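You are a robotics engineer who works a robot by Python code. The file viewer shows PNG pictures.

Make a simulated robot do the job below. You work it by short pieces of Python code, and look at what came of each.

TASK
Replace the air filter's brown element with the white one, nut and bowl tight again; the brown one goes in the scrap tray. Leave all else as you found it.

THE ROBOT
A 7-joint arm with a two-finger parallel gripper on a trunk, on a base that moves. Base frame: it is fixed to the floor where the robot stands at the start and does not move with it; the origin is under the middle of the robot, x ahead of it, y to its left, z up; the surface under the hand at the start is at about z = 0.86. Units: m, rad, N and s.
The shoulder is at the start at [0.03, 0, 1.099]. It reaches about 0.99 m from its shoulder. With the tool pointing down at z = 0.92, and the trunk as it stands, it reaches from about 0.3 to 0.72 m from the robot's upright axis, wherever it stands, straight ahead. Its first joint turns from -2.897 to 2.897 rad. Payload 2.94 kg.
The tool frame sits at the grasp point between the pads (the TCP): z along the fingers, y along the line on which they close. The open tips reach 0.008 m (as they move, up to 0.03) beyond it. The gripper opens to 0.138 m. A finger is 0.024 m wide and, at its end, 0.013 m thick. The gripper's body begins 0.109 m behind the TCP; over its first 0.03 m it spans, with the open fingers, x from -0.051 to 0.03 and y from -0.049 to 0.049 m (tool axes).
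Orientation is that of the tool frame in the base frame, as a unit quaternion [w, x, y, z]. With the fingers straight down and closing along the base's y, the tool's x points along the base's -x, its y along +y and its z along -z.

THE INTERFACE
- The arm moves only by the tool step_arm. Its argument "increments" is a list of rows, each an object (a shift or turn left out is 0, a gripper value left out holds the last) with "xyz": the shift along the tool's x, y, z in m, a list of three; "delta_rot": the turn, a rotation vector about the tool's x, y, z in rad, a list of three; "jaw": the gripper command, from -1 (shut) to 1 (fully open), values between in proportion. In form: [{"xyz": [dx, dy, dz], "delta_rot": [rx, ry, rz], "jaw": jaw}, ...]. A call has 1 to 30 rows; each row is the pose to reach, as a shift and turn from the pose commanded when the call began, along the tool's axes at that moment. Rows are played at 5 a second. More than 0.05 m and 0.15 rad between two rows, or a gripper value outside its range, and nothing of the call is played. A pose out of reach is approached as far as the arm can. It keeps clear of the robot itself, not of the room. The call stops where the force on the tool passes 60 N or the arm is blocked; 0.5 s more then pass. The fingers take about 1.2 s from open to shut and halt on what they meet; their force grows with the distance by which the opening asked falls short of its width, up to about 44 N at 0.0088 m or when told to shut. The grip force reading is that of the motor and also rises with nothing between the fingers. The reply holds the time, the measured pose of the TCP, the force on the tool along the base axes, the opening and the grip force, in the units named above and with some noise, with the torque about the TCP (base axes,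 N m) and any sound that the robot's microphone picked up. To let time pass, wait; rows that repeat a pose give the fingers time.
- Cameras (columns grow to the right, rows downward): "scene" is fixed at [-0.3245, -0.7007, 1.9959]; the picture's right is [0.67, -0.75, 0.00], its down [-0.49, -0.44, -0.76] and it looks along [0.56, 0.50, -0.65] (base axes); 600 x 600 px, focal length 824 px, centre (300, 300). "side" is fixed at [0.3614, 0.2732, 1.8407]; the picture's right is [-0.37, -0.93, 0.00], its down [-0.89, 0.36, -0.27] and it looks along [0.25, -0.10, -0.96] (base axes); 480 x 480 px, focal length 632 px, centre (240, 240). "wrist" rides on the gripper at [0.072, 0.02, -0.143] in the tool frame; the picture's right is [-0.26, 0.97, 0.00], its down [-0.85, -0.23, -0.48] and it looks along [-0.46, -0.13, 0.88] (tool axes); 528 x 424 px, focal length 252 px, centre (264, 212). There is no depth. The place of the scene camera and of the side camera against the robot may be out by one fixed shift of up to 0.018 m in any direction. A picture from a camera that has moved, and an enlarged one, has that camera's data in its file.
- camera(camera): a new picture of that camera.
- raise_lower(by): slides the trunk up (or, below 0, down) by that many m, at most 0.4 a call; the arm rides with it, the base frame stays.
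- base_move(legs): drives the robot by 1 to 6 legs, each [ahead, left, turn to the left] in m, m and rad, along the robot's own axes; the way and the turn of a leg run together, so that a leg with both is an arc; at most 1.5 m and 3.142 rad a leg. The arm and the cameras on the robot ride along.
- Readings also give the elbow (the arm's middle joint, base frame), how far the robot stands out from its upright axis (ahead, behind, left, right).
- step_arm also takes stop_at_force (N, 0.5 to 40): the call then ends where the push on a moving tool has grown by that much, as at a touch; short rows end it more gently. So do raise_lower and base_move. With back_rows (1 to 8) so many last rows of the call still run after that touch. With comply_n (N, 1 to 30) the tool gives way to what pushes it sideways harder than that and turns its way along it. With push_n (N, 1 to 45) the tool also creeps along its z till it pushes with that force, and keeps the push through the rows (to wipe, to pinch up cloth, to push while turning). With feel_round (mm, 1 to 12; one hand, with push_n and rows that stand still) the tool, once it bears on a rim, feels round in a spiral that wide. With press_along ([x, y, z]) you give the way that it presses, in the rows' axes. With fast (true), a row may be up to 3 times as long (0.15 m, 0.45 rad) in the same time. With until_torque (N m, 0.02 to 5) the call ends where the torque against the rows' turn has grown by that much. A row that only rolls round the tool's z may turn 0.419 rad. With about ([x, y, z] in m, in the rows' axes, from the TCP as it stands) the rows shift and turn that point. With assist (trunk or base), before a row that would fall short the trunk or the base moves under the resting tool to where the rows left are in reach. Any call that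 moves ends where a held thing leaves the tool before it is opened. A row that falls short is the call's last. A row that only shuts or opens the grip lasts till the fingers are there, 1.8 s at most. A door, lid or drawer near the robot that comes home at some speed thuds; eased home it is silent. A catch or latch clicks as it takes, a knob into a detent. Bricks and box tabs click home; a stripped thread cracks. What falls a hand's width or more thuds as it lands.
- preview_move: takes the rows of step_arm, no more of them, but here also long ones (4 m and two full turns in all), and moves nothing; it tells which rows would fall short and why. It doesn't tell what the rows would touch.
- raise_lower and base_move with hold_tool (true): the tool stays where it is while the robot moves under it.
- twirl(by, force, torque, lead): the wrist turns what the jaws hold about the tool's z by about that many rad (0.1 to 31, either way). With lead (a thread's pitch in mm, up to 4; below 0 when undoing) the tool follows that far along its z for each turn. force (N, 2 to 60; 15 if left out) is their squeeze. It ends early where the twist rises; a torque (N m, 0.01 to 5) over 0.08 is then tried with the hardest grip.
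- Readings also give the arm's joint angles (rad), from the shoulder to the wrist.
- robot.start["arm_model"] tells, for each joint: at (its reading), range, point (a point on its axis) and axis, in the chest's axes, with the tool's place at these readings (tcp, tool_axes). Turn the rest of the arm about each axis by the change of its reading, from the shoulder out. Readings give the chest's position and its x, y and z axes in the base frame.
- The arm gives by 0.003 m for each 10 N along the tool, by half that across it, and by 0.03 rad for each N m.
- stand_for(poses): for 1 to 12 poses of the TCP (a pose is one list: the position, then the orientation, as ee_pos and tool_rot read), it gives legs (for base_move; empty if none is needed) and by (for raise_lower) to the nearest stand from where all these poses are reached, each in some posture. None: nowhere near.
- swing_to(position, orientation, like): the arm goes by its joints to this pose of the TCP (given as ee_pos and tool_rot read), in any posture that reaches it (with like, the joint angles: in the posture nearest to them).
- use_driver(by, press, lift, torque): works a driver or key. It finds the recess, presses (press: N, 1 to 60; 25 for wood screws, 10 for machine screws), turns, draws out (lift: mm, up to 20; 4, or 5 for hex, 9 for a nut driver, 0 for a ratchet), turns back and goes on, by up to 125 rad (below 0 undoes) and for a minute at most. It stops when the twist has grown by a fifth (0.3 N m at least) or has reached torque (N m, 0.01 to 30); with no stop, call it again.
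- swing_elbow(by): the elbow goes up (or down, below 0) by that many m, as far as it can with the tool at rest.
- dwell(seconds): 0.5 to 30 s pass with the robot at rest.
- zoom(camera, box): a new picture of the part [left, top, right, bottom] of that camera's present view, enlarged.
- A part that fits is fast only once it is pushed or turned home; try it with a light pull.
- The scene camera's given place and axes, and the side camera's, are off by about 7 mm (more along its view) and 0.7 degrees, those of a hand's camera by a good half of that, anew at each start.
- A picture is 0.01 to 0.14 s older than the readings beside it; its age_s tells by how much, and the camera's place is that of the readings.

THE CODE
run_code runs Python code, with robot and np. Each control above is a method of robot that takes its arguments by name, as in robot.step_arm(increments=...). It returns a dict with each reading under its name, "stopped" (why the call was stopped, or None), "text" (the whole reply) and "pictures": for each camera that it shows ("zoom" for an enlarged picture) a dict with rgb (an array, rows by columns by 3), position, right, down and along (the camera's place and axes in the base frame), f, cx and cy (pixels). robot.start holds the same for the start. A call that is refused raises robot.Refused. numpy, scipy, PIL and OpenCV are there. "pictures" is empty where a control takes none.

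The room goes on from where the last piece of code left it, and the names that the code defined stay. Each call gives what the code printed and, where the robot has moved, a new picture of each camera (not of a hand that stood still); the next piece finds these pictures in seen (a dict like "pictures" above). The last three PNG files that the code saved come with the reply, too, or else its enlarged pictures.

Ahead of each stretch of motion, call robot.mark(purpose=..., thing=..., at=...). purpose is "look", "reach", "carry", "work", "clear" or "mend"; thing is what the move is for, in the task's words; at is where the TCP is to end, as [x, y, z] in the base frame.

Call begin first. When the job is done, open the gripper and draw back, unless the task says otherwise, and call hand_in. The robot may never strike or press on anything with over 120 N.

Request:
begin()

```text
The code runs in /workdir/runs/start0.
clock: 0.0
ee_pos: [0.4303, -0.0396, 1.2089]
tool_rot: [0.0, 0.0, 1.0, 0.001]
wrist_force: [0.6, -0.1, 1.5]
torque: [0.01, 0.02, 0.01]
opening: 0.1378
grasp_force: 0.0
joint angles: [-0.262, 0.052, -0.38, 1.55, 0.021, 1.543, -0.119]
elbow: [0.0824, -0.0002, 1.4573]
trunk travel left (down, up): [-0.319, 0.134]
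robot x, y, heading: [0.0002, 0.0006, -0.004]
stands out: [0.482, 0.283, 0.283, 0.283]
chest position: [-0.0005, 0.0001, 1.0989]
chest axes: [[1.0, 0.0, 0.0], [0.0, 1.0, 0.0], [0.0, 0.0, 1.0]]
at 0 s; pictures: scene, wrist, side
```

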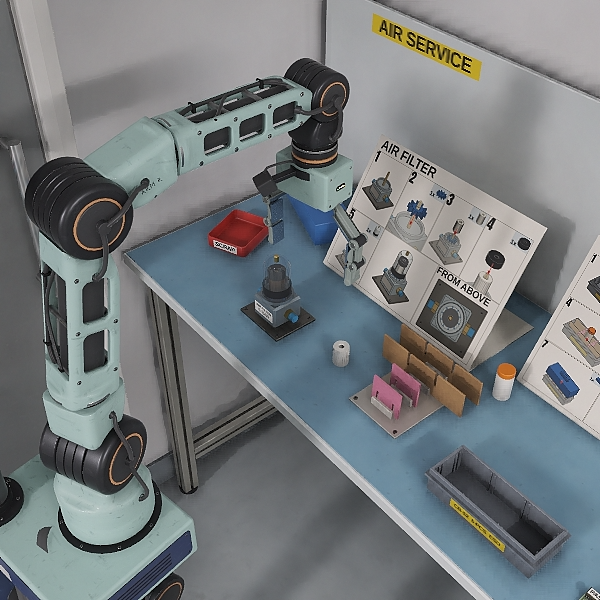

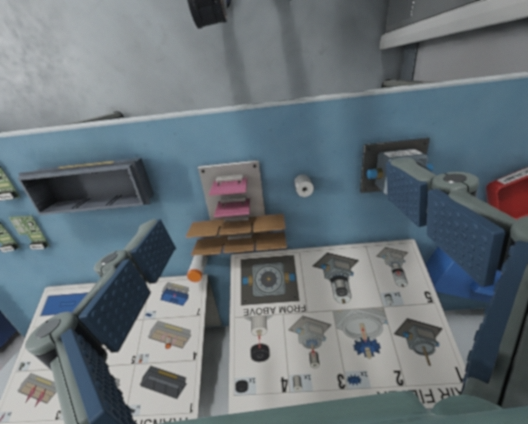

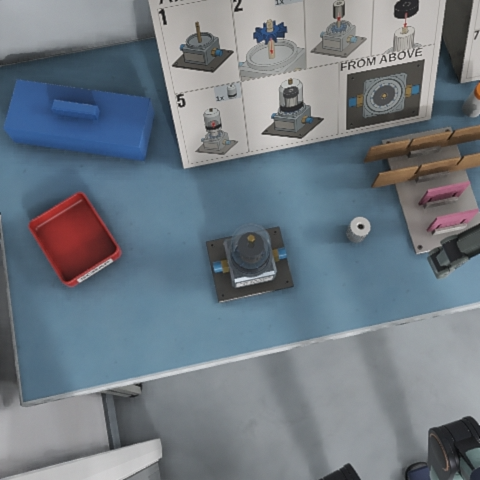

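```python
from PIL import Image
def z(cam, box, name):
    r = robot.zoom(camera=cam, box=box)
    p = r["pictures"]["zoom"]
    Image.fromarray(np.asarray(p["rgb"]).astype(np.uint8)).save(name)
    return p
print(robot.start.keys())
print(robot.start["arm_model"])
z1=z("scene",[320,125,550,375],"a.png")
z2=z("scene",[230,245,330,345],"b.png")
z3=z("side",[195,205,305,315],"c.png")
print({k:(v if k!='rgb' else v.shape) for k,v in z3.items()})
```

```text
dict_keys(['stopped', 'text', 'clock', 'ee_pos', 'tool_rot', 'wrist_force', 'torque', 'opening', 'grasp_force', 'joint angles', 'elbow', 'trunk travel left (down, up)', 'robot x, y, heading', 'stands out', 'chest position', 'chest axes', 'pictures', 'arm_model'])
{'at': [-0.26215, 0.05271, -0.38083, 1.55038, 0.02094, 1.54287, -0.11886], 'range': [[-2.86234, 2.86234], [-1.46608, 2.05949], [-2.56563, 2.56563], [0.03491, 2.56563], [-2.86234, 2.86234], [-2.00713, 2.00713], [-3.00197, 3.00197]], 'point': [[0.03, 0.0, -0.14], [0.03, 0.0, 0.0], [0.0355, 0.0015, 0.1078], [0.0822, 0.0008, 0.3578], [0.1944, -0.0119, 0.3888], [0.4307, -0.0401, 0.3821], [0.4306, -0.04, 0.3121]], 'axis': [[0.0, 0.0, -1.0], [-0.2592, 0.9658, 0.0], [0.0509, 0.0136, 0.9986], [0.1179, 0.9928, -0.0196], [0.9925, -0.1185, -0.0284], [0.1186, 0.9929, 0.0013], [-0.0004, 0.0013, -1.0]], 'slides': [False, False, False, False, False, False, False], 'tcp': [0.4306, -0.0397, 0.1101], 'tool_axes': [[-1.0, 0.0, 0.0004], [0.0, 1.0, 0.0013], [-0.0004, 0.0013, -1.0]]}
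{'position': array([0.3614, 0.2732, 1.8407]), 'right': array([-0.3743, -0.9273,  0.    ]), 'down': array([-0.8927,  0.3604, -0.2704]), 'along': array([ 0.2508, -0.1012, -0.9627]), 'f': 2755.5, 'cx': 196.4, 'cy': 152.7, 'age_s': 0.051, 'rgb': (480, 480, 3)}
at 0 s; pictures: a.png, b.png, c.png
```

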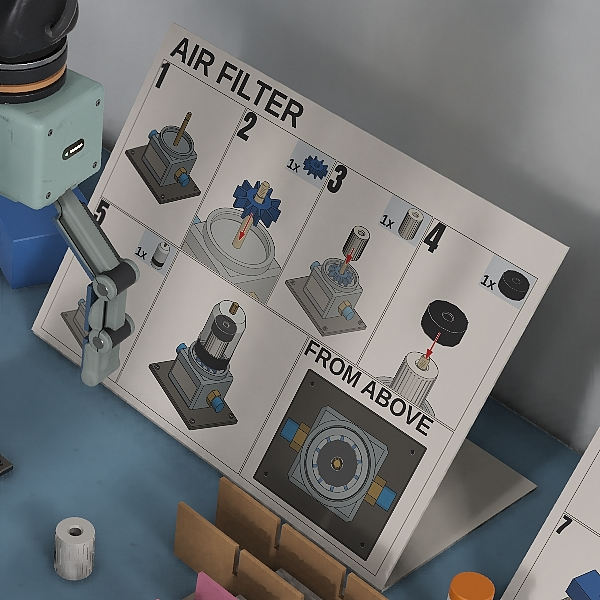

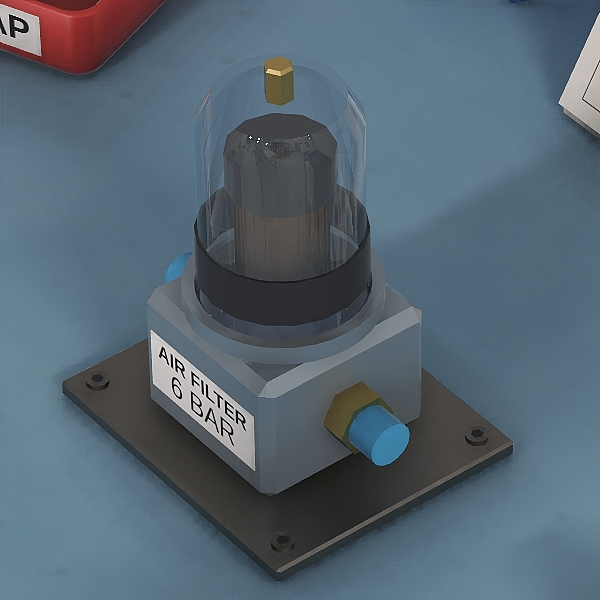

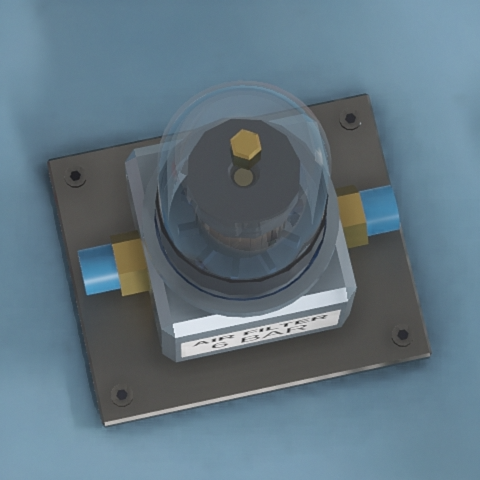

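```python
z4=z("side",[160,0,320,160],"a.png")
z5=z("side",[290,0,450,160],"b.png")
z6=z("wrist",[220,230,480,424],"c.png")
```

```text
at 0 s; pictures: a.png, b.png, c.png
```

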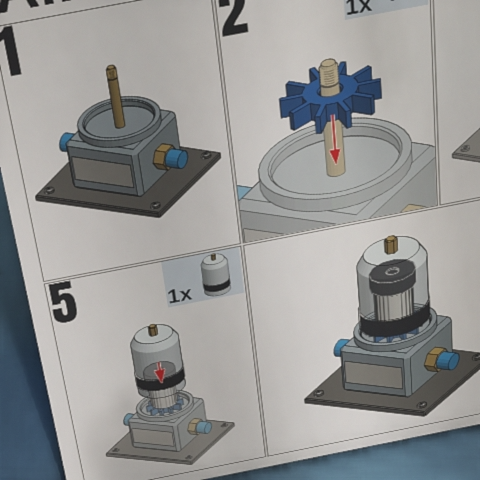

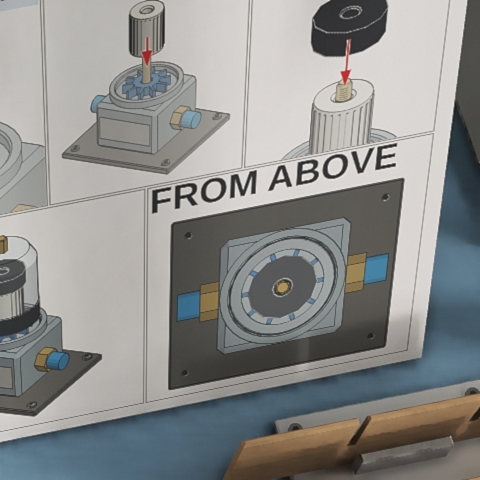

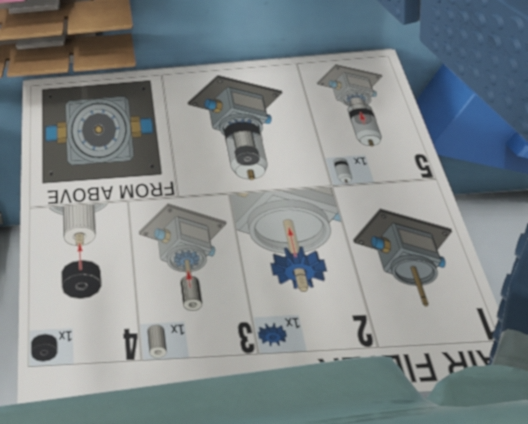

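```python
z7=z("side",[320,190,400,270],"a.png")
z8=z("scene",[291,303,391,403],"b.png")
z9=z("scene",[190,185,290,285],"c.png")
```

```text
at 0 s; pictures: a.png, b.png, c.png
```

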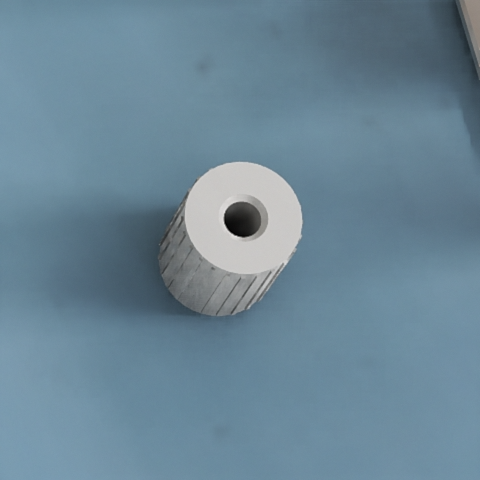

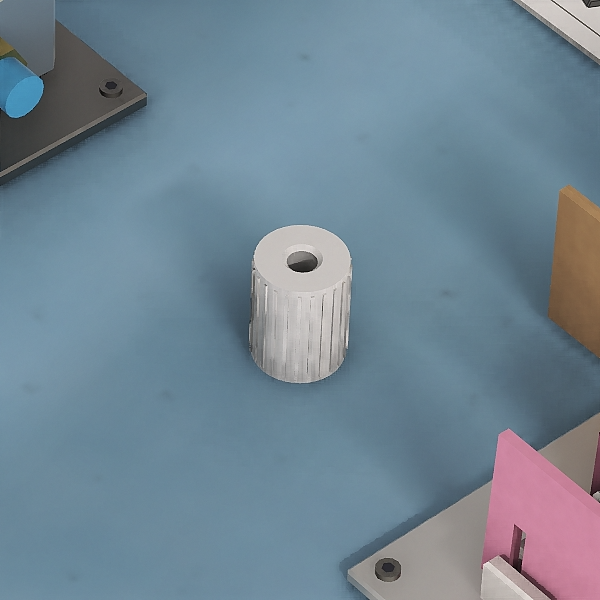

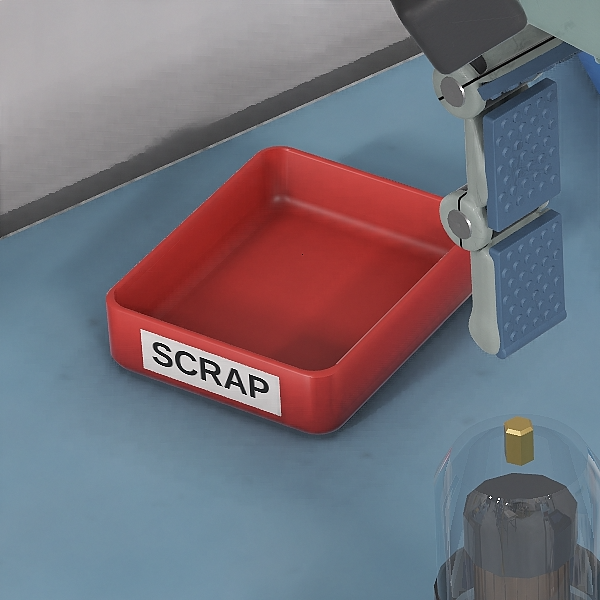

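```python
def ray(p,u,v):
    d = np.array(p['along'])+np.array(p['right'])*(u-p['cx'])/p['f']+np.array(p['down'])*(v-p['cy'])/p['f']
    return np.array(p['position'],float), d/np.linalg.norm(d)
def tri(obs):
    A=np.zeros((3,3));b=np.zeros(3)
    rs=[ray(*o) for o in obs]
    for o,d in rs:
        M=np.eye(3)-np.outer(d,d);A+=M;b+=M@o
    x=np.linalg.solve(A,b)
    return x,[np.linalg.norm(np.cross(x-o,d)) for o,d in rs]
def onz(p,u,v,zz):
    o,d=ray(p,u,v);return o+d*(zz-o[2])/d[2]
def proj(p,X):
    d=np.array(X)-np.array(p['position']);w=d@np.array(p['along'])
    return np.array([p['cx']+p['f']*(d@np.array(p['right']))/w,p['cy']+p['f']*(d@np.array(p['down']))/w])
np.set_printoptions(precision=4,suppress=True)
print('stud',tri([(z2,279,65),(z3,245,144)]))
print('s1',tri([(z2,283,541),(z3,402,335)]))
print('s2',tri([(z2,97,379),(z3,121,395)]))
print('s3',tri([(z2,477,433),(z3,350,118)]))
print('white',tri([(z8,302,258),(z7,243.5,217.5)]))
w1=z("wrist",[264,150,344,220],"a.png")
w2=z("wrist",[345,125,445,205],"b.png")
w3=z("wrist",[185,145,285,225],"c.png")
print(w1['rgb'].shape,w2['rgb'].shape)
print({k:(v if k!='rgb' else v.shape) for k,v in w1.items()})
```

```text
stud (array([0.5752, 0.1698, 1.0236]), [np.float64(0.004499667004943489), np.float64(0.004499667004943471)])
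s1 (array([0.5264, 0.1264, 0.8763]), [np.float64(0.004578947675881253), np.float64(0.004578947675881139)])
s2 (array([0.543 , 0.2279, 0.8773]), [np.float64(0.0039051819091680956), np.float64(0.00390518190916805)])
s3 (array([0.6075, 0.1125, 0.8777]), [np.float64(0.004578240269057593), np.float64(0.00457824026905766)])
white (array([ 0.5595, -0.0087,  0.9089]), [np.float64(0.005268598542659194), np.float64(0.005268598542659324)])
(424, 528, 3) (424, 528, 3)
{'position': array([ 0.3584, -0.0201,  1.3523]), 'right': array([ 0.2626,  0.9649, -0.    ]), 'down': array([ 0.8489, -0.231 ,  0.4754]), 'along': array([ 0.4588, -0.1249, -0.8798]), 'f': 1529.4, 'cx': 21.7, 'cy': 375.5, 'age_s': 0.052, 'rgb': (424, 528, 3)}
at 0 s; pictures: a.png, b.png, c.png
```

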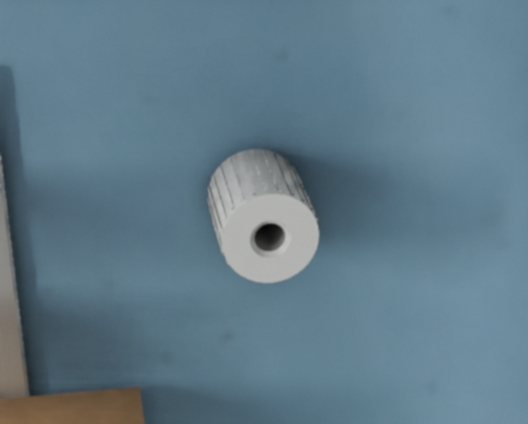

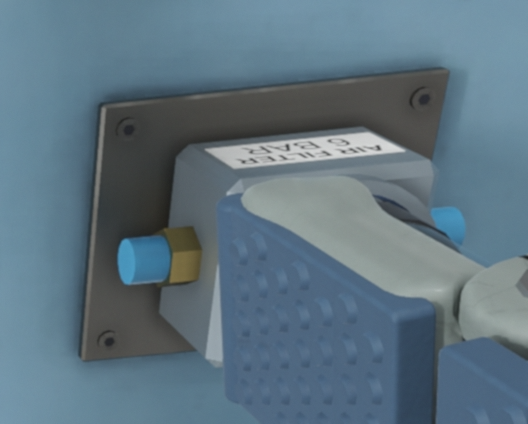

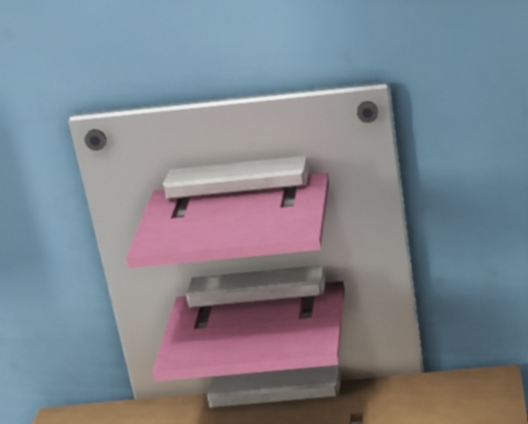

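```python
g1=z("scene",[245,160,385,300],"a.png")
g2=z("side",[380,180,480,280],"b.png")
g3=z("scene",[340,350,440,450],"c.png")
print(robot.start['ee_pos'],robot.start['tool_rot'])
print(proj(g1,robot.start['ee_pos']),proj(g2,robot.start['ee_pos']))
```

```text
[0.4303, -0.0396, 1.2089] [0.0, 0.0, 1.0, 0.001]
[264.0547 430.2361] [546.9085 272.3114]
at 0 s; pictures: a.png, b.png, c.png
```

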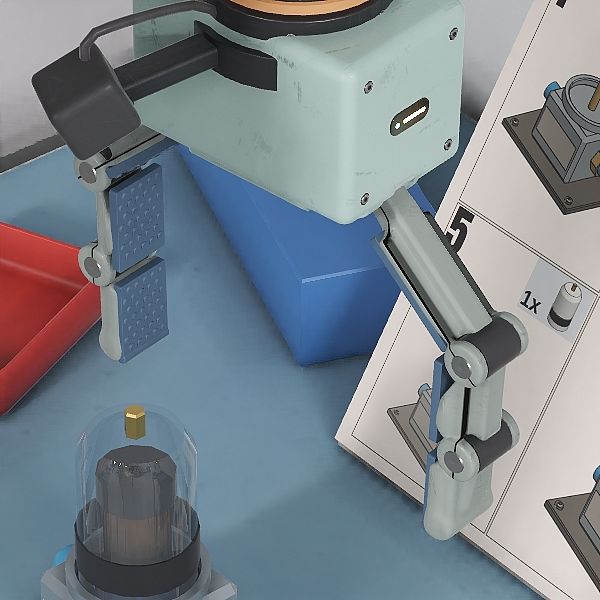

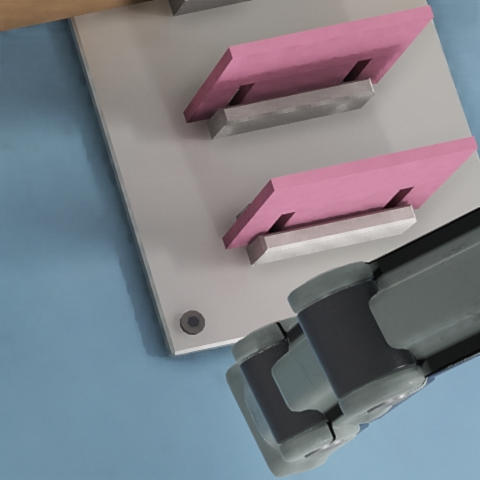

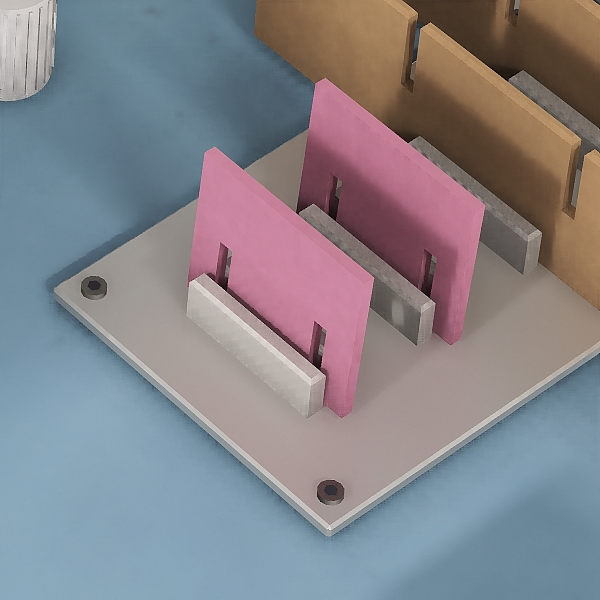

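```python
g4=z("side",[15,180,135,300],"a.png")
g5=z("wrist",[90,205,210,301],"b.png")
g6=z("wrist",[370,140,490,236],"c.png")
```

```text
at 0 s; pictures: a.png, b.png, c.png
```

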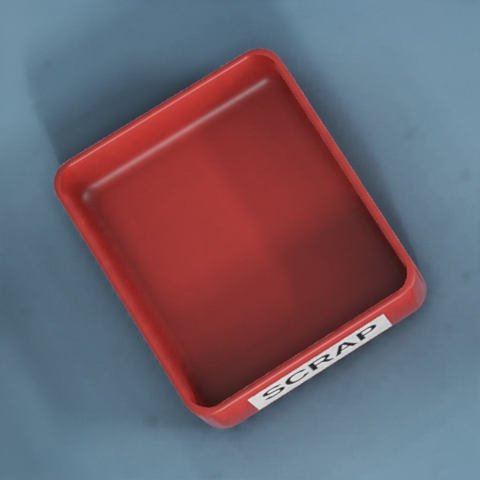

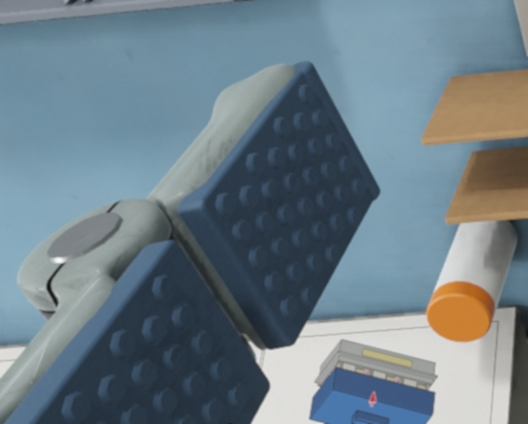

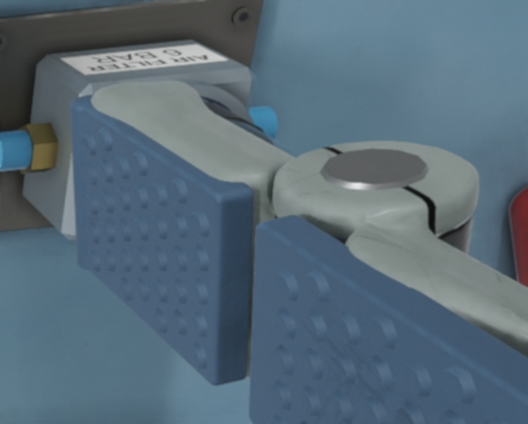

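```python
from scipy.spatial.transform import Rotation as Rot
from scipy.optimize import least_squares
def q2R(q): return Rot.from_quat([q[1],q[2],q[3],q[0]]).as_matrix()
def R2q(R):
    x,y,zz,w=Rot.from_matrix(R).as_quat();return [float(w),float(x),float(y),float(zz)]
P0=np.array(robot.start['ee_pos']);R0=q2R(robot.start['tool_rot'])
def camR(p): return np.array([p['right'],p['down'],p['along']],float).T
CW_t=R0.T@(w1['position']-P0); CW_R=R0.T@camR(w1)
print(CW_t,CW_R)
def corr(p,c):
    # c: 3 shift (camera axes), 3 rot (camera axes)
    R=camR(p);q=dict(p)
    q['position']=np.array(p['position'])+R@c[:3]
    R2=R@Rot.from_rotvec(c[3:]).as_matrix()
    q['right'],q['down'],q['along']=R2.T
    return q
OBS=[] # (landmark, cam, pic, u, v, sigma px)
def add(l,cam,p,u,v,s=1.5): OBS.append((l,cam,{k:p[k] for k in p if k!='rgb'},u,v,s))
add('hex','scene',z2,279,65);add('hex','side',z3,245,144)
add('s1','scene',z2,283,541);add('s1','side',z3,402,335);add('s1','wrist',w2,129,129)
add('s2','scene',z2,97,379);add('s2','side',z3,121,395);add('s2','wrist',w2,424,99)
add('s3','scene',z2,477,433);add('s3','side',z3,350,118);add('s3','wrist',w2,109,341)
add('white','scene',z8,302,258);add('white','side',z7,243.5,217.5);add('white','wrist',w1,270.5,238.5)
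add('p1','scene',g3,94,286);add('p1','side',g2,193,321);add('p1','wrist',w3,367,112)
add('p2','scene',g3,331,490);add('p2','wrist',w3,95,139)
add('lTL','scene',z9,140,329,2);add('lTL','side',g4,248,400,2)
add('lTR','scene',z9,280,377,2);add('lTR','side',g4,384,314,2)
TOBS=[] # tool-fixed points: (sx, sy, cam, pic, P, R, opening, u, v, s)
for sx,sy,cam,p,u,v in [(1,1,'scene',g1,124,363),(-1,1,'scene',g1,168,333),(1,1,'wrist',g6,73,103),(-1,1,'wrist',g6,78,265),(1,-1,'wrist',g5,311,63),(-1,-1,'wrist',g5,381,192)]:
    TOBS.append((sx,sy,cam,p,P0,R0,0.1378,u,v,3))
CAMS=['scene','side','wrist']
EXTRA=[lambda L:[(L['s1'][2]-L['s2'][2])/0.0003,(L['s1'][2]-L['s3'][2])/0.0003,(L['p1'][2]-L['p2'][2])/0.0003]]
def bundle(verbose=True):
    global C,L
    names=sorted({o[0] for o in OBS})
    x0=np.concatenate([np.zeros(18),[0.011,0.008,0.0]]+[tri([(o[2],o[3],o[4]) for o in OBS if o[0]==n])[0] for n in names])
    def unpack(x): return {c:x[6*i:6*i+6] for i,c in enumerate(CAMS)},x[18:21],{n:x[21+3*i:24+3*i] for i,n in enumerate(names)}
    def res(x):
        C,g,L=unpack(x);r=[]
        for l,cam,p,u,v,s in OBS: r+=list((proj(corr(p,C[cam]),L[l])-[u,v])/s)
        for sx,sy,cam,p,P,R,op,u,v,s in TOBS:
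            r+=list((proj(corr(p,C[cam]),P+R@np.array([sx*g[0],sy*(op/2+g[2]),g[1]]))-[u,v])/s)
        for c,st,sr in [('scene',0.011,0.009),('side',0.011,0.009),('wrist',0.003,0.005)]:
            r+=list(C[c][:3]/st)+list(C[c][3:]/sr)
        r+=[(g[0]-0.0115)/0.001,(g[1]-0.008)/0.001,g[2]/0.001]
        for e in EXTRA: r+=e(L)
        return np.array(r)
    s=least_squares(res,x0,x_scale=0.001)
    C,g,L=unpack(s.x)
    cov=np.linalg.inv(s.jac.T@s.jac);sd=np.sqrt(np.diag(cov))
    if verbose:
        print('cost',s.cost,'g',g)
        for c in CAMS: print(c,C[c])
        for i,n in enumerate(names): print(n,L[n],sd[21+3*i:24+3*i])
        r=s.fun[:2*(len(OBS)+len(TOBS))].reshape(-1,2)
        print([(o[0],o[1],np.round(rr,1).tolist()) for o,rr in zip(OBS+TOBS,r) if np.abs(rr).max()>1.3])
bundle()
def cs(p,cam): return corr(p,C[cam])
print('tray rim',[onz(cs(g4,'side'),u,v,L['lTL'][2]+0.005) for u,v in [(265,48),(52,178),(205,418),(422,280)]])
side0=robot.start['pictures']['side']
print('sheet',[onz(cs(side0,'side'),u,v,0.86) for u,v in [(184,167),(431,120)]])
print('table edge',[onz(cs(side0,'side'),u,v,0.86) for u,v in [(22,402),(478,303)]])
print('plate',[onz(cs(z3,'side'),u,v,0.865) for u,v in [(48,160),(368,94),(431,353),(105,423)]])
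```

```text
[ 0.0719  0.0198 -0.1434] [[-0.2626 -0.8489 -0.4588]
 [ 0.9649 -0.23   -0.1267]
 [ 0.0019 -0.4759  0.8795]]
cost 10.732300785105084 g [0.0121 0.007  0.0019]
scene [-0.0087  0.0029  0.0023 -0.0028 -0.0006  0.0023]
side [-0.0072 -0.0016 -0.0017 -0.0023 -0.0048 -0.008 ]
wrist [-0.0046 -0.0042  0.0083  0.0019 -0.0014 -0.0006]
hex [0.5792 0.181  1.0082] [0.0027 0.0024 0.0036]
lTL [0.649  0.4438 0.8771] [0.004 0.005 0.006]
lTR [0.6625 0.3834 0.8773] [0.0039 0.0043 0.0057]
p1 [ 0.5037 -0.0846  0.8586] [0.0021 0.0013 0.0044]
p2 [ 0.487  -0.1875  0.8586] [0.0021 0.0017 0.0044]
s1 [0.5293 0.1371 0.8597] [0.0024 0.0021 0.0047]
s2 [0.5461 0.2401 0.8597] [0.0025 0.0029 0.0047]
s3 [0.6122 0.1236 0.8597] [0.003  0.002  0.0047]
white [0.5636 0.0005 0.8929] [0.0025 0.0013 0.0042]
[]
tray rim [array([0.7838, 0.3928, 0.8821]), array([0.7625, 0.4883, 0.8821]), array([0.6471, 0.4605, 0.8821]), array([0.6687, 0.3646, 0.8821])]
sheet [array([0.7727, 0.2223, 0.86  ]), array([ 0.6989, -0.199 ,  0.86  ])]
table edge [array([0.5051, 0.5805, 0.86  ]), array([ 0.3881, -0.1286,  0.86  ])]
plate [array([0.6368, 0.2339, 0.865 ]), array([0.6171, 0.1146, 0.865 ]), array([0.5185, 0.1307, 0.865 ]), array([0.5378, 0.2494, 0.865 ])]
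at 0 s; pictures: none, as the robot has not moved
```

```python
from scipy.spatial.transform import Slerp
from scipy.interpolate import CubicSpline
S=dict(robot.start)
def upd(r,show=True):
    global S
    S=r
    if show: print(r['text'])
    return r
def pose(): return np.array(S['ee_pos'],float),q2R(S['tool_rot'])
RD=np.array([[-1,0,0],[0,1,0],[0,0,-1.]])
def Ryaw(a): return Rot.from_rotvec([0,0,a]).as_matrix()@RD
def yaw_of(R): return float(np.arctan2(-R[0,1],R[1,1]))
def jaw(op): return float(np.clip(2*op/0.138-1,-1,1))
def path_pts(pts,rad=0.04):
    # polyline with rounded corners
    out=[pts[0]]
    for i in range(1,len(pts)-1):
        a,b,c=pts[i-1],pts[i],pts[i+1]
        la,lc=np.linalg.norm(a-b),np.linalg.norm(c-b)
        ri=rad[i-1] if hasattr(rad,'__len__') else rad
        p=b+(a-b)/la*min(ri,la*(1 if i==1 else .5));q=b+(c-b)/lc*min(ri,lc*(1 if i==len(pts)-2 else .5))
        for t in np.linspace(0,1,12): out.append((1-t)**2*p+2*t*(1-t)*b+t*t*q)
    out.append(pts[-1]);return np.array(out)
def make_rows(pts,R1=None,op=None,step=0.03,rad=0.04,rspan=(0,1),ospan=(0,1),rstep=0.12,nmin=2):
    P,R=pose()
    if R1 is None: R1=R
    pp=path_pts([P]+[np.array(p,float) for p in pts],rad)
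    s=np.concatenate([[0],np.cumsum(np.linalg.norm(np.diff(pp,axis=0),axis=1))]);Lg=s[-1]
    rv=Rot.from_matrix(R.T@R1).as_rotvec()
    op0=S['opening']
    for n in range(nmin,31):
        t=np.arange(1,n+1)/n;u=0.35*t+0.65*(0.5-0.5*np.cos(np.pi*t))
        X=np.array([np.interp(u*Lg,s,pp[:,k]) for k in range(3)]).T
        w=np.clip((u-rspan[0])/(rspan[1]-rspan[0]),0,1)
        d=np.linalg.norm(np.diff(np.vstack([P,X]),axis=0),axis=1).max();dr=np.diff(np.concatenate([[0],w])).max()*np.linalg.norm(rv)
        if d<=step and dr<=rstep: break
    wo=np.clip((u-ospan[0])/(ospan[1]-ospan[0]),0,1)
    rows=[]
    for x,wi,oi in zip(X,w,wo):
        row={'xyz':(R.T@(x-P)).tolist(),'delta_rot':(rv*wi).tolist()}
        if op is not None and oi>0: row['jaw']=jaw(op0+(op-op0)*oi) if abs(op-op0)>0.05 else jaw(op)
        rows.append(row)
    return rows
def go(pts,R1=None,op=None,kw={},show=True,**k):
    return upd(robot.step_arm(increments=make_rows(pts,R1,op,**k),**kw),show)
tgt=[0.579,0.181,1.065]
rows=make_rows([[0.56,0.155,1.15],tgt],Ryaw(0),0.085,step=0.04,rad=0.08)
print(len(rows));print(robot.preview_move(increments=rows)['text'])
robot.mark(purpose="reach",thing="bowl",at=tgt)
upd(robot.step_arm(increments=rows));
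```

```text
11
every row is in reach
clock: 2.9
ee_pos: [0.5799, 0.1791, 1.0631]
tool_rot: [0.0, 0.001, 1.0, 0.001]
wrist_force: [0.1, -1.0, 0.9]
torque: [-0.01, -0.01, 0.0]
opening: 0.0843
grasp_force: 0.1
joint angles: [-0.443, 0.597, -0.213, 1.206, 0.122, 1.351, 0.244]
elbow: [0.2396, 0.0947, 1.3774]
joints allow a turn about the tool's z of: [3.142, -3.491]
trunk travel left (down, up): [-0.319, 0.134]
robot x, y, heading: [0.0002, 0.0006, -0.004]
stands out: [0.63, 0.283, 0.283, 0.283]
chest position: [-0.0005, 0.0001, 1.0989]
chest axes: [[1.0, 0.0, 0.0], [0.0, 1.0, 0.0], [0.0, 0.0, 1.0]]
at 3 s; pictures: scene, wrist, side
```

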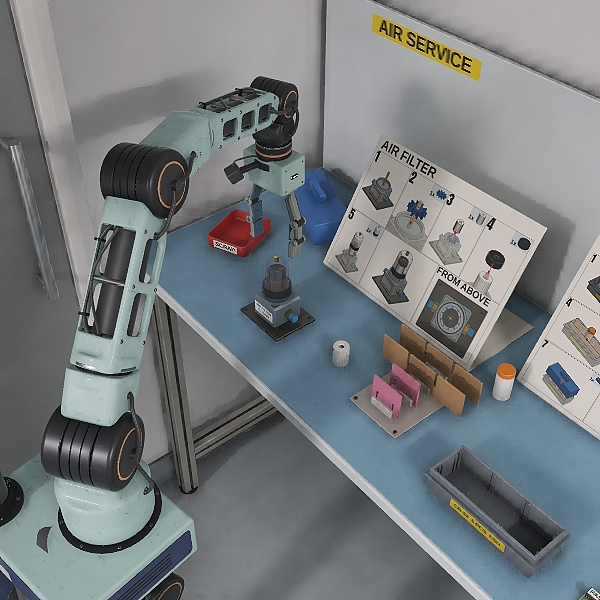

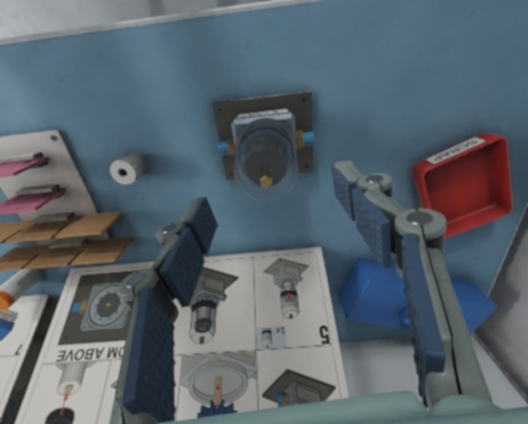

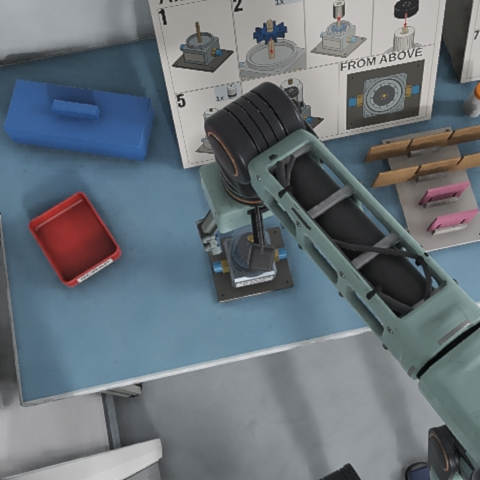

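```python
P1,R1_=pose()
h1=z("wrist",[195,85,345,205],"a.png")
h2=z("wrist",[40,115,160,211],"b.png")
h3=z("scene",[230,195,330,295],"c.png")
for n in ['hex','s1','s2','s3']: print(n,proj(cs(h1,'wrist'),L[n]))
for n in ['white','p1']: print(n,proj(cs(h2,'wrist'),L[n]))
print(R1_.T@(h1['position']-P1))
```

```text
hex [273.7248 344.3555]
s1 [106.2854  91.8568]
s2 [402.152   57.6457]
s3 [144.1684 315.8793]
white [389.274  255.2862]
p1 [ 86.2455 104.4018]
[ 0.0738  0.02   -0.1427]
at 3 s; pictures: a.png, b.png, c.png
```

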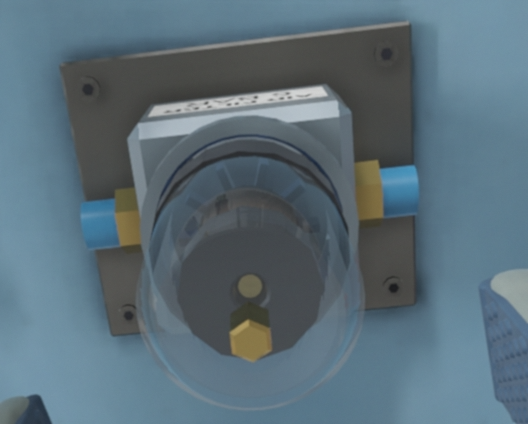

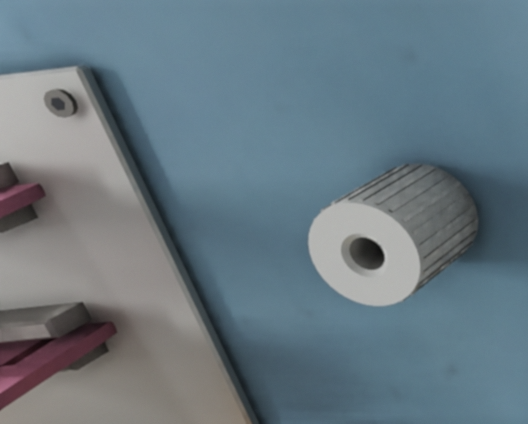

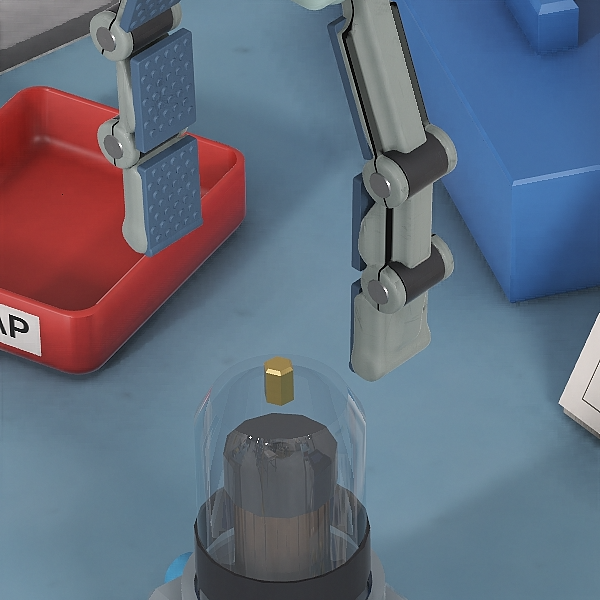

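```python
h4=z("wrist",[150,190,240,262],"a.png")
h5=z("wrist",[315,150,405,222],"b.png")
h6=z("wrist",[410,120,500,192],"c.png")
for n in ['lTL','lTR']: print(n,proj(cs(h6,'wrist'),L[n]))
```

```text
lTL [455.1272 128.9142]
lTR [154.3013 261.5492]
at 3 s; pictures: a.png, b.png, c.png
```

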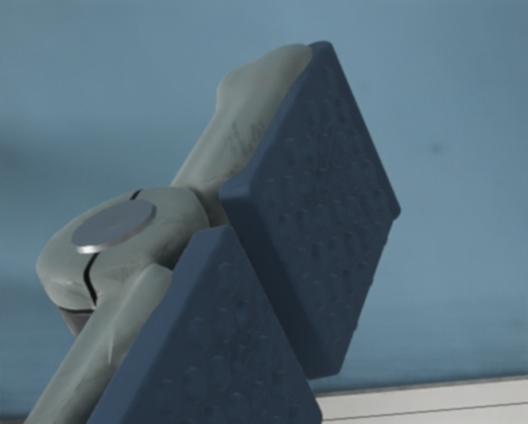

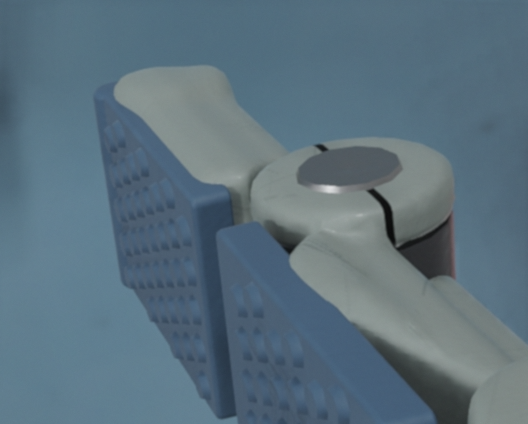

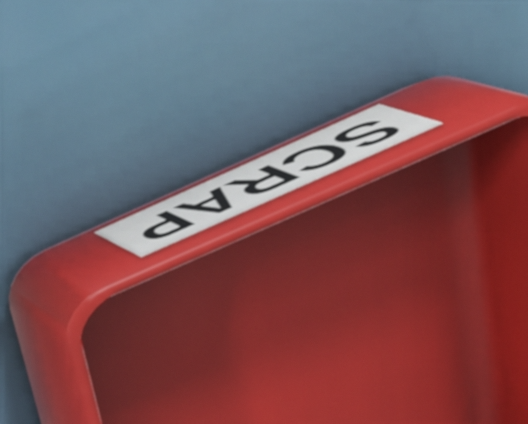

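```python
add('hex','wrist',h1,251,340.5);add('s1','wrist',h1,88,89);add('s2','wrist',h1,387,54);add('s3','wrist',h1,128,315);add('s4','wrist',h1,394,287.5);add('s4','side',z3,75,176)
add('white','wrist',h2,363.5,253.5);add('p1','wrist',h2,58.5,103.5)
add('lTL','wrist',h6,443,123,2);add('lTR','wrist',h6,141,257,2)
add('lBL','wrist',h6,383,103,2);add('lBR','wrist',h6,94,233,2);add('lBL','scene',z9,143,367,2);add('lBR','scene',z9,280,416,2);add('lBL','side',g4,259,409,2);add('lBR','side',g4,392,323,2)
add('rod','wrist',h1,250,286);add('rod','side',z3,243.5,177)
def tool_from_cam(p):
    R=camR(p)@CW_R.T;R=Rot.from_matrix(R).as_matrix();return np.array(p['position'])-R@CW_t,R
P1,R1_=tool_from_cam(h1);print(P1,pose()[0],[h['position'] for h in (h1,h2,h4,h5,h6)])
for sx,sy,cam,p,u,v in [(1,1,'scene',h3,152,256),(-1,1,'scene',h3,202,223),(1,1,'wrist',h5,94,94),(-1,1,'wrist',h5,122,284),(1,-1,'wrist',h4,329,41),(-1,-1,'wrist',h4,402,212)]:
    TOBS.append((sx,sy,cam,p,P1,R1_,0.0843,u,v,3))
EXTRA.append(lambda L:[(L['s1'][2]-L['s4'][2])/0.0003]+list(((L['s1']+L['s2']+L['s3']+L['s4'])/4-L['hex'])[:2]/0.0005)+list((L['rod']-L['hex'])[:2]/0.0005))
def projd(p,X,k=0,fs=0):
    d=np.array(X)-np.array(p['position']);w=d@np.array(p['along']);x=(d@np.array(p['right']))/w;y=(d@np.array(p['down']))/w
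    m=(1+k*(x*x+y*y))*(1+fs)
    return np.array([p['cx']+p['f']*x*m,p['cy']+p['f']*y*m])
def bundle(verbose=True,ks=0.05,fsd=1e-5,tw=1):
    global C,L,K,TIP
    names=sorted({o[0] for o in OBS});ops=sorted({o[6] for o in TOBS});N=26+len(ops)
    x0=np.concatenate([np.zeros(24),[0.011,0.0],[0.015]*len(ops)]+[tri([(o[2],o[3],o[4]) for o in OBS if o[0]==n])[0] for n in names])
    def unpack(x): return {c:x[6*i:6*i+6] for i,c in enumerate(CAMS)},{c:x[18+2*i:20+2*i] for i,c in enumerate(CAMS)},x[24:26],dict(zip(ops,x[26:N])),{n:x[N+3*i:N+3+3*i] for i,n in enumerate(names)}
    def res(x):
        C,K,g,T,L=unpack(x);r=[]
        for l,cam,p,u,v,s in OBS: r+=list((projd(corr(p,C[cam]),L[l],*K[cam])-[u,v])/s)
        for sx,sy,cam,p,P,R,op,u,v,s in TOBS:
            r+=list(tw*(projd(corr(p,C[cam]),P+R@np.array([sx*g[0],sy*(op/2+g[1]),T[op]]),*K[cam])-[u,v])/s)
        for c,st,sr in [('scene',0.011,0.009),('side',0.011,0.009),('wrist',0.003,0.005)]:
            r+=list(C[c][:3]/st)+list(C[c][3:]/sr)+[K[c][0]/ks,K[c][1]/fsd]
        r+=[(g[0]-0.0115)/0.001,(T[0.1378]-0.008)/0.002,g[1]/0.001]
        for e in EXTRA: r+=e(L)
        return np.array(r)
    s=least_squares(res,x0,x_scale=0.001)
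    C,K,g,TIP,L=unpack(s.x)
    cov=np.linalg.inv(s.jac.T@s.jac);sd=np.sqrt(np.diag(cov))
    if verbose:
        print('cost',s.cost,'g',g,TIP)
        for c in CAMS: print(c,C[c],K[c])
        for i,n in enumerate(names): print(n,L[n],sd[N+3*i:N+3+3*i])
        r=s.fun[:2*(len(OBS)+len(TOBS))].reshape(-1,2)
        print([(o[0],o[1],np.round(rr,1).tolist()) for o,rr in zip(OBS+TOBS,r) if np.abs(rr).max()>1.3])
bundle(ks=1e-5);bundle(ks=0.05);bundle(ks=0.05,fsd=0.01)
```

```text
[0.5781 0.1793 1.0625] [0.5799 0.1791 1.0631] [array([0.5061, 0.199 , 1.2058]), array([0.5061, 0.199 , 1.2058]), array([0.5061, 0.199 , 1.2058]), array([0.5061, 0.199 , 1.2058]), array([0.5061, 0.199 , 1.2058])]
cost 17.033381361834117 g [0.0119 0.0005] {0.0843: np.float64(0.02130462571107274), 0.1378: np.float64(0.003450808611789399)}
scene [-0.0109 -0.0005  0.024  -0.0027  0.0013  0.0008] [0. 0.]
side [-0.0052 -0.0009  0.0087 -0.0005 -0.0005 -0.0093] [-0.  0.]
wrist [-0.0041 -0.0028  0.0082  0.0012 -0.0035 -0.0005] [-0.  0.]
hex [0.576  0.1766 1.0154] [0.0006 0.0003 0.0019]
lBL [0.6439 0.433  0.8704] [0.001  0.0014 0.0027]
lBR [0.6576 0.3743 0.8697] [0.0011 0.0011 0.0027]
lTL [0.6442 0.4329 0.8875] [0.001  0.0014 0.0027]
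lTR [0.6573 0.3739 0.888 ] [0.0011 0.0011 0.0027]
p1 [ 0.5023 -0.0846  0.8695] [0.001  0.0008 0.0019]
p2 [ 0.4857 -0.1852  0.8695] [0.0011 0.0008 0.0019]
rod [0.5759 0.1765 0.9771] [0.0008 0.0004 0.0028]
s1 [0.5272 0.1327 0.8704] [0.0007 0.0005 0.0019]
s2 [0.5437 0.2336 0.8704] [0.0007 0.0005 0.002 ]
s3 [0.6083 0.1195 0.8705] [0.0008 0.0005 0.0019]
s4 [0.6246 0.2205 0.8704] [0.0007 0.0005 0.002 ]
white [ 0.5607 -0.0009  0.903 ] [0.0008 0.0006 0.0019]
[]
cost 17.001080860959515 g [0.0119 0.0005] {0.0843: np.float64(0.02129578644779339), 0.1378: np.float64(0.0034472249644983944)}
scene [-0.0108 -0.0004  0.0237 -0.0026  0.0012  0.0008] [0.0116 0.    ]
side [-0.0053 -0.0009  0.0087 -0.0006 -0.0005 -0.0093] [-0.0012  0.    ]
wrist [-0.0041 -0.0028  0.0082  0.0012 -0.0035 -0.0005] [-0.0003  0.    ]
hex [0.576  0.1766 1.0154] [0.0006 0.0003 0.0019]
lBL [0.6438 0.433  0.8704] [0.0011 0.0014 0.0028]
lBR [0.6576 0.3743 0.8697] [0.0011 0.0011 0.0028]
lTL [0.6441 0.4329 0.8875] [0.001  0.0014 0.0027]
lTR [0.6573 0.3739 0.888 ] [0.0011 0.0011 0.0027]
p1 [ 0.5022 -0.0846  0.8695] [0.001  0.0008 0.002 ]
p2 [ 0.4857 -0.1852  0.8695] [0.0011 0.0009 0.002 ]
rod [0.5759 0.1765 0.9771] [0.0008 0.0004 0.0028]
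s1 [0.5272 0.1327 0.8704] [0.0007 0.0005 0.002 ]
s2 [0.5437 0.2336 0.8704] [0.0007 0.0005 0.002 ]
s3 [0.6083 0.1195 0.8705] [0.0008 0.0005 0.002 ]
s4 [0.6246 0.2205 0.8704] [0.0007 0.0005 0.002 ]
white [ 0.5607 -0.0009  0.903 ] [0.0008 0.0006 0.0019]
[]
cost 14.958099996217904 g [0.0119 0.0005] {0.0843: np.float64(0.0216888082731457), 0.1378: np.float64(0.003832479610496425)}
scene [-0.0096  0.0014  0.009  -0.0015  0.0004  0.0007] [0.0077 0.0111]
side [-0.0045 -0.0007  0.006  -0.0004 -0.0015 -0.0095] [0.0007 0.0046]
wrist [-0.0044 -0.0029  0.008   0.0012 -0.002  -0.0003] [0.0008 0.0027]
hex [0.576  0.1766 1.015 ] [0.0006 0.0003 0.002 ]
lBL [0.6438 0.4328 0.8703] [0.0011 0.0014 0.0028]
lBR [0.6575 0.3742 0.8696] [0.0011 0.0011 0.0028]
lTL [0.6441 0.4327 0.8873] [0.001  0.0014 0.0028]
lTR [0.6572 0.3739 0.8878] [0.0011 0.0011 0.0027]
p1 [ 0.5027 -0.0841  0.8687] [0.0011 0.0008 0.0023]
p2 [ 0.4862 -0.1848  0.8686] [0.0013 0.001  0.0023]
rod [0.576  0.1766 0.9767] [0.0008 0.0004 0.0028]
s1 [0.5274 0.1329 0.8701] [0.0008 0.0005 0.0021]
s2 [0.5438 0.2337 0.8701] [0.0007 0.0005 0.0021]
s3 [0.6084 0.1198 0.8702] [0.0008 0.0005 0.0021]
s4 [0.6247 0.2206 0.8702] [0.0008 0.0005 0.0021]
white [ 0.561  -0.0006  0.9024] [0.0009 0.0007 0.0021]
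[]
at 3 s; pictures: none, as the robot has not moved
```

```python
bundle(False,ks=1e-5)
import cv2
AX=(L['s1']+L['s2']+L['s3']+L['s4'])[:2]/4;print(AX)
def circ(c,zz,r,n=72):
    a=np.linspace(0,2*np.pi,n,endpoint=False);return np.array([c[0]+r*np.cos(a),c[1]+r*np.sin(a),np.full(n,zz)]).T
def overlay(p,cam,circles,name,sc=2):
    im=cv2.resize(np.asarray(p['rgb']).astype(np.uint8),None,fx=sc,fy=sc,interpolation=cv2.INTER_CUBIC);q=cs(p,cam)
    cols=[(255,0,0),(0,255,0),(255,255,0),(255,0,255),(0,255,255),(255,128,0),(255,255,255)]
    for i,(c,zz,r) in enumerate(circles):
        for X in circ(c,zz,r):
            u,v=proj(q,X)*sc;cv2.circle(im,(int(round(u)),int(round(v))),1,cols[i%7],-1)
    Image.fromarray(im).save(name)
from scipy.optimize import brentq
def zfront(p,cam,c,r,v): return brentq(lambda zz:max(proj(cs(p,cam),X)[1] for X in circ(c,zz,r))-v,0.8,1.2)
q=cs(z2,'scene');dist=(np.array([*AX,0.95])-q['position'])@q['along'];mm=dist/q['f'];print('m/px',mm,'ring',177*mm,'bowl',169*mm,'nut',113*mm,'elem',97*mm,'collar',205*mm)
for n,r,v in [('ringtop',0.0285,285),('ringbot',0.0285,325),('collar',0.033,345),('nut top',0.017,154),('nut bot',0.018,217)]: print(n,zfront(z2,'scene',AX,r,v))
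print('white top/bot',zfront(z8,'scene',L['white'],0.015,292),zfront(z8,'scene',L['white'],0.015,383))
print('plate corner bottom', onz(q,277,582,0.862), onz(q,277,573,0.867),onz(cs(h1,'wrist'),59,66,0.867))
overlay(z2,'scene',[(AX,0.953,0.0285),(AX,0.937,0.0285),(AX,0.93,0.033),(AX,0.99,0.0272),(AX,0.987,0.018)],'a.png')
overlay(h1,'wrist',[(AX,0.953,0.0285),(AX,0.937,0.0285),(AX,0.93,0.033),(AX,0.99,0.0272),(AX,0.987,0.018)],'b.png')
r=robot.camera(camera='wrist');print(r['text'],r.keys());print(tool_from_cam(r['pictures']['wrist']))
```

```text
[0.576  0.1766]
m/px 0.00032557311831417536 ring 0.05762644194160904 bowl 0.05502185699509564 nut 0.036789762369501815 elem 0.03158059247647501 collar 0.06674248925440594
ringtop 0.948293456372512
ringbot 0.9312677724216145
collar 0.9266008546930522
nut top 0.993125683904212
nut bot 0.9679831412213177
white top/bot 0.9027368262257662 0.8625387868700931
plate corner bottom [0.5179 0.1269 0.862 ] [0.5172 0.1261 0.867 ] [0.518  0.1248 0.867 ]
taken dict_keys(['stopped', 'text', 'taken', 'pictures'])
(array([0.5781, 0.1793, 1.0625]), array([[-1.    ,  0.0026,  0.0012],
       [ 0.0026,  1.    ,  0.0017],
       [-0.0012,  0.0017, -1.    ]]))
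at 3 s; pictures: a.png, b.png
```

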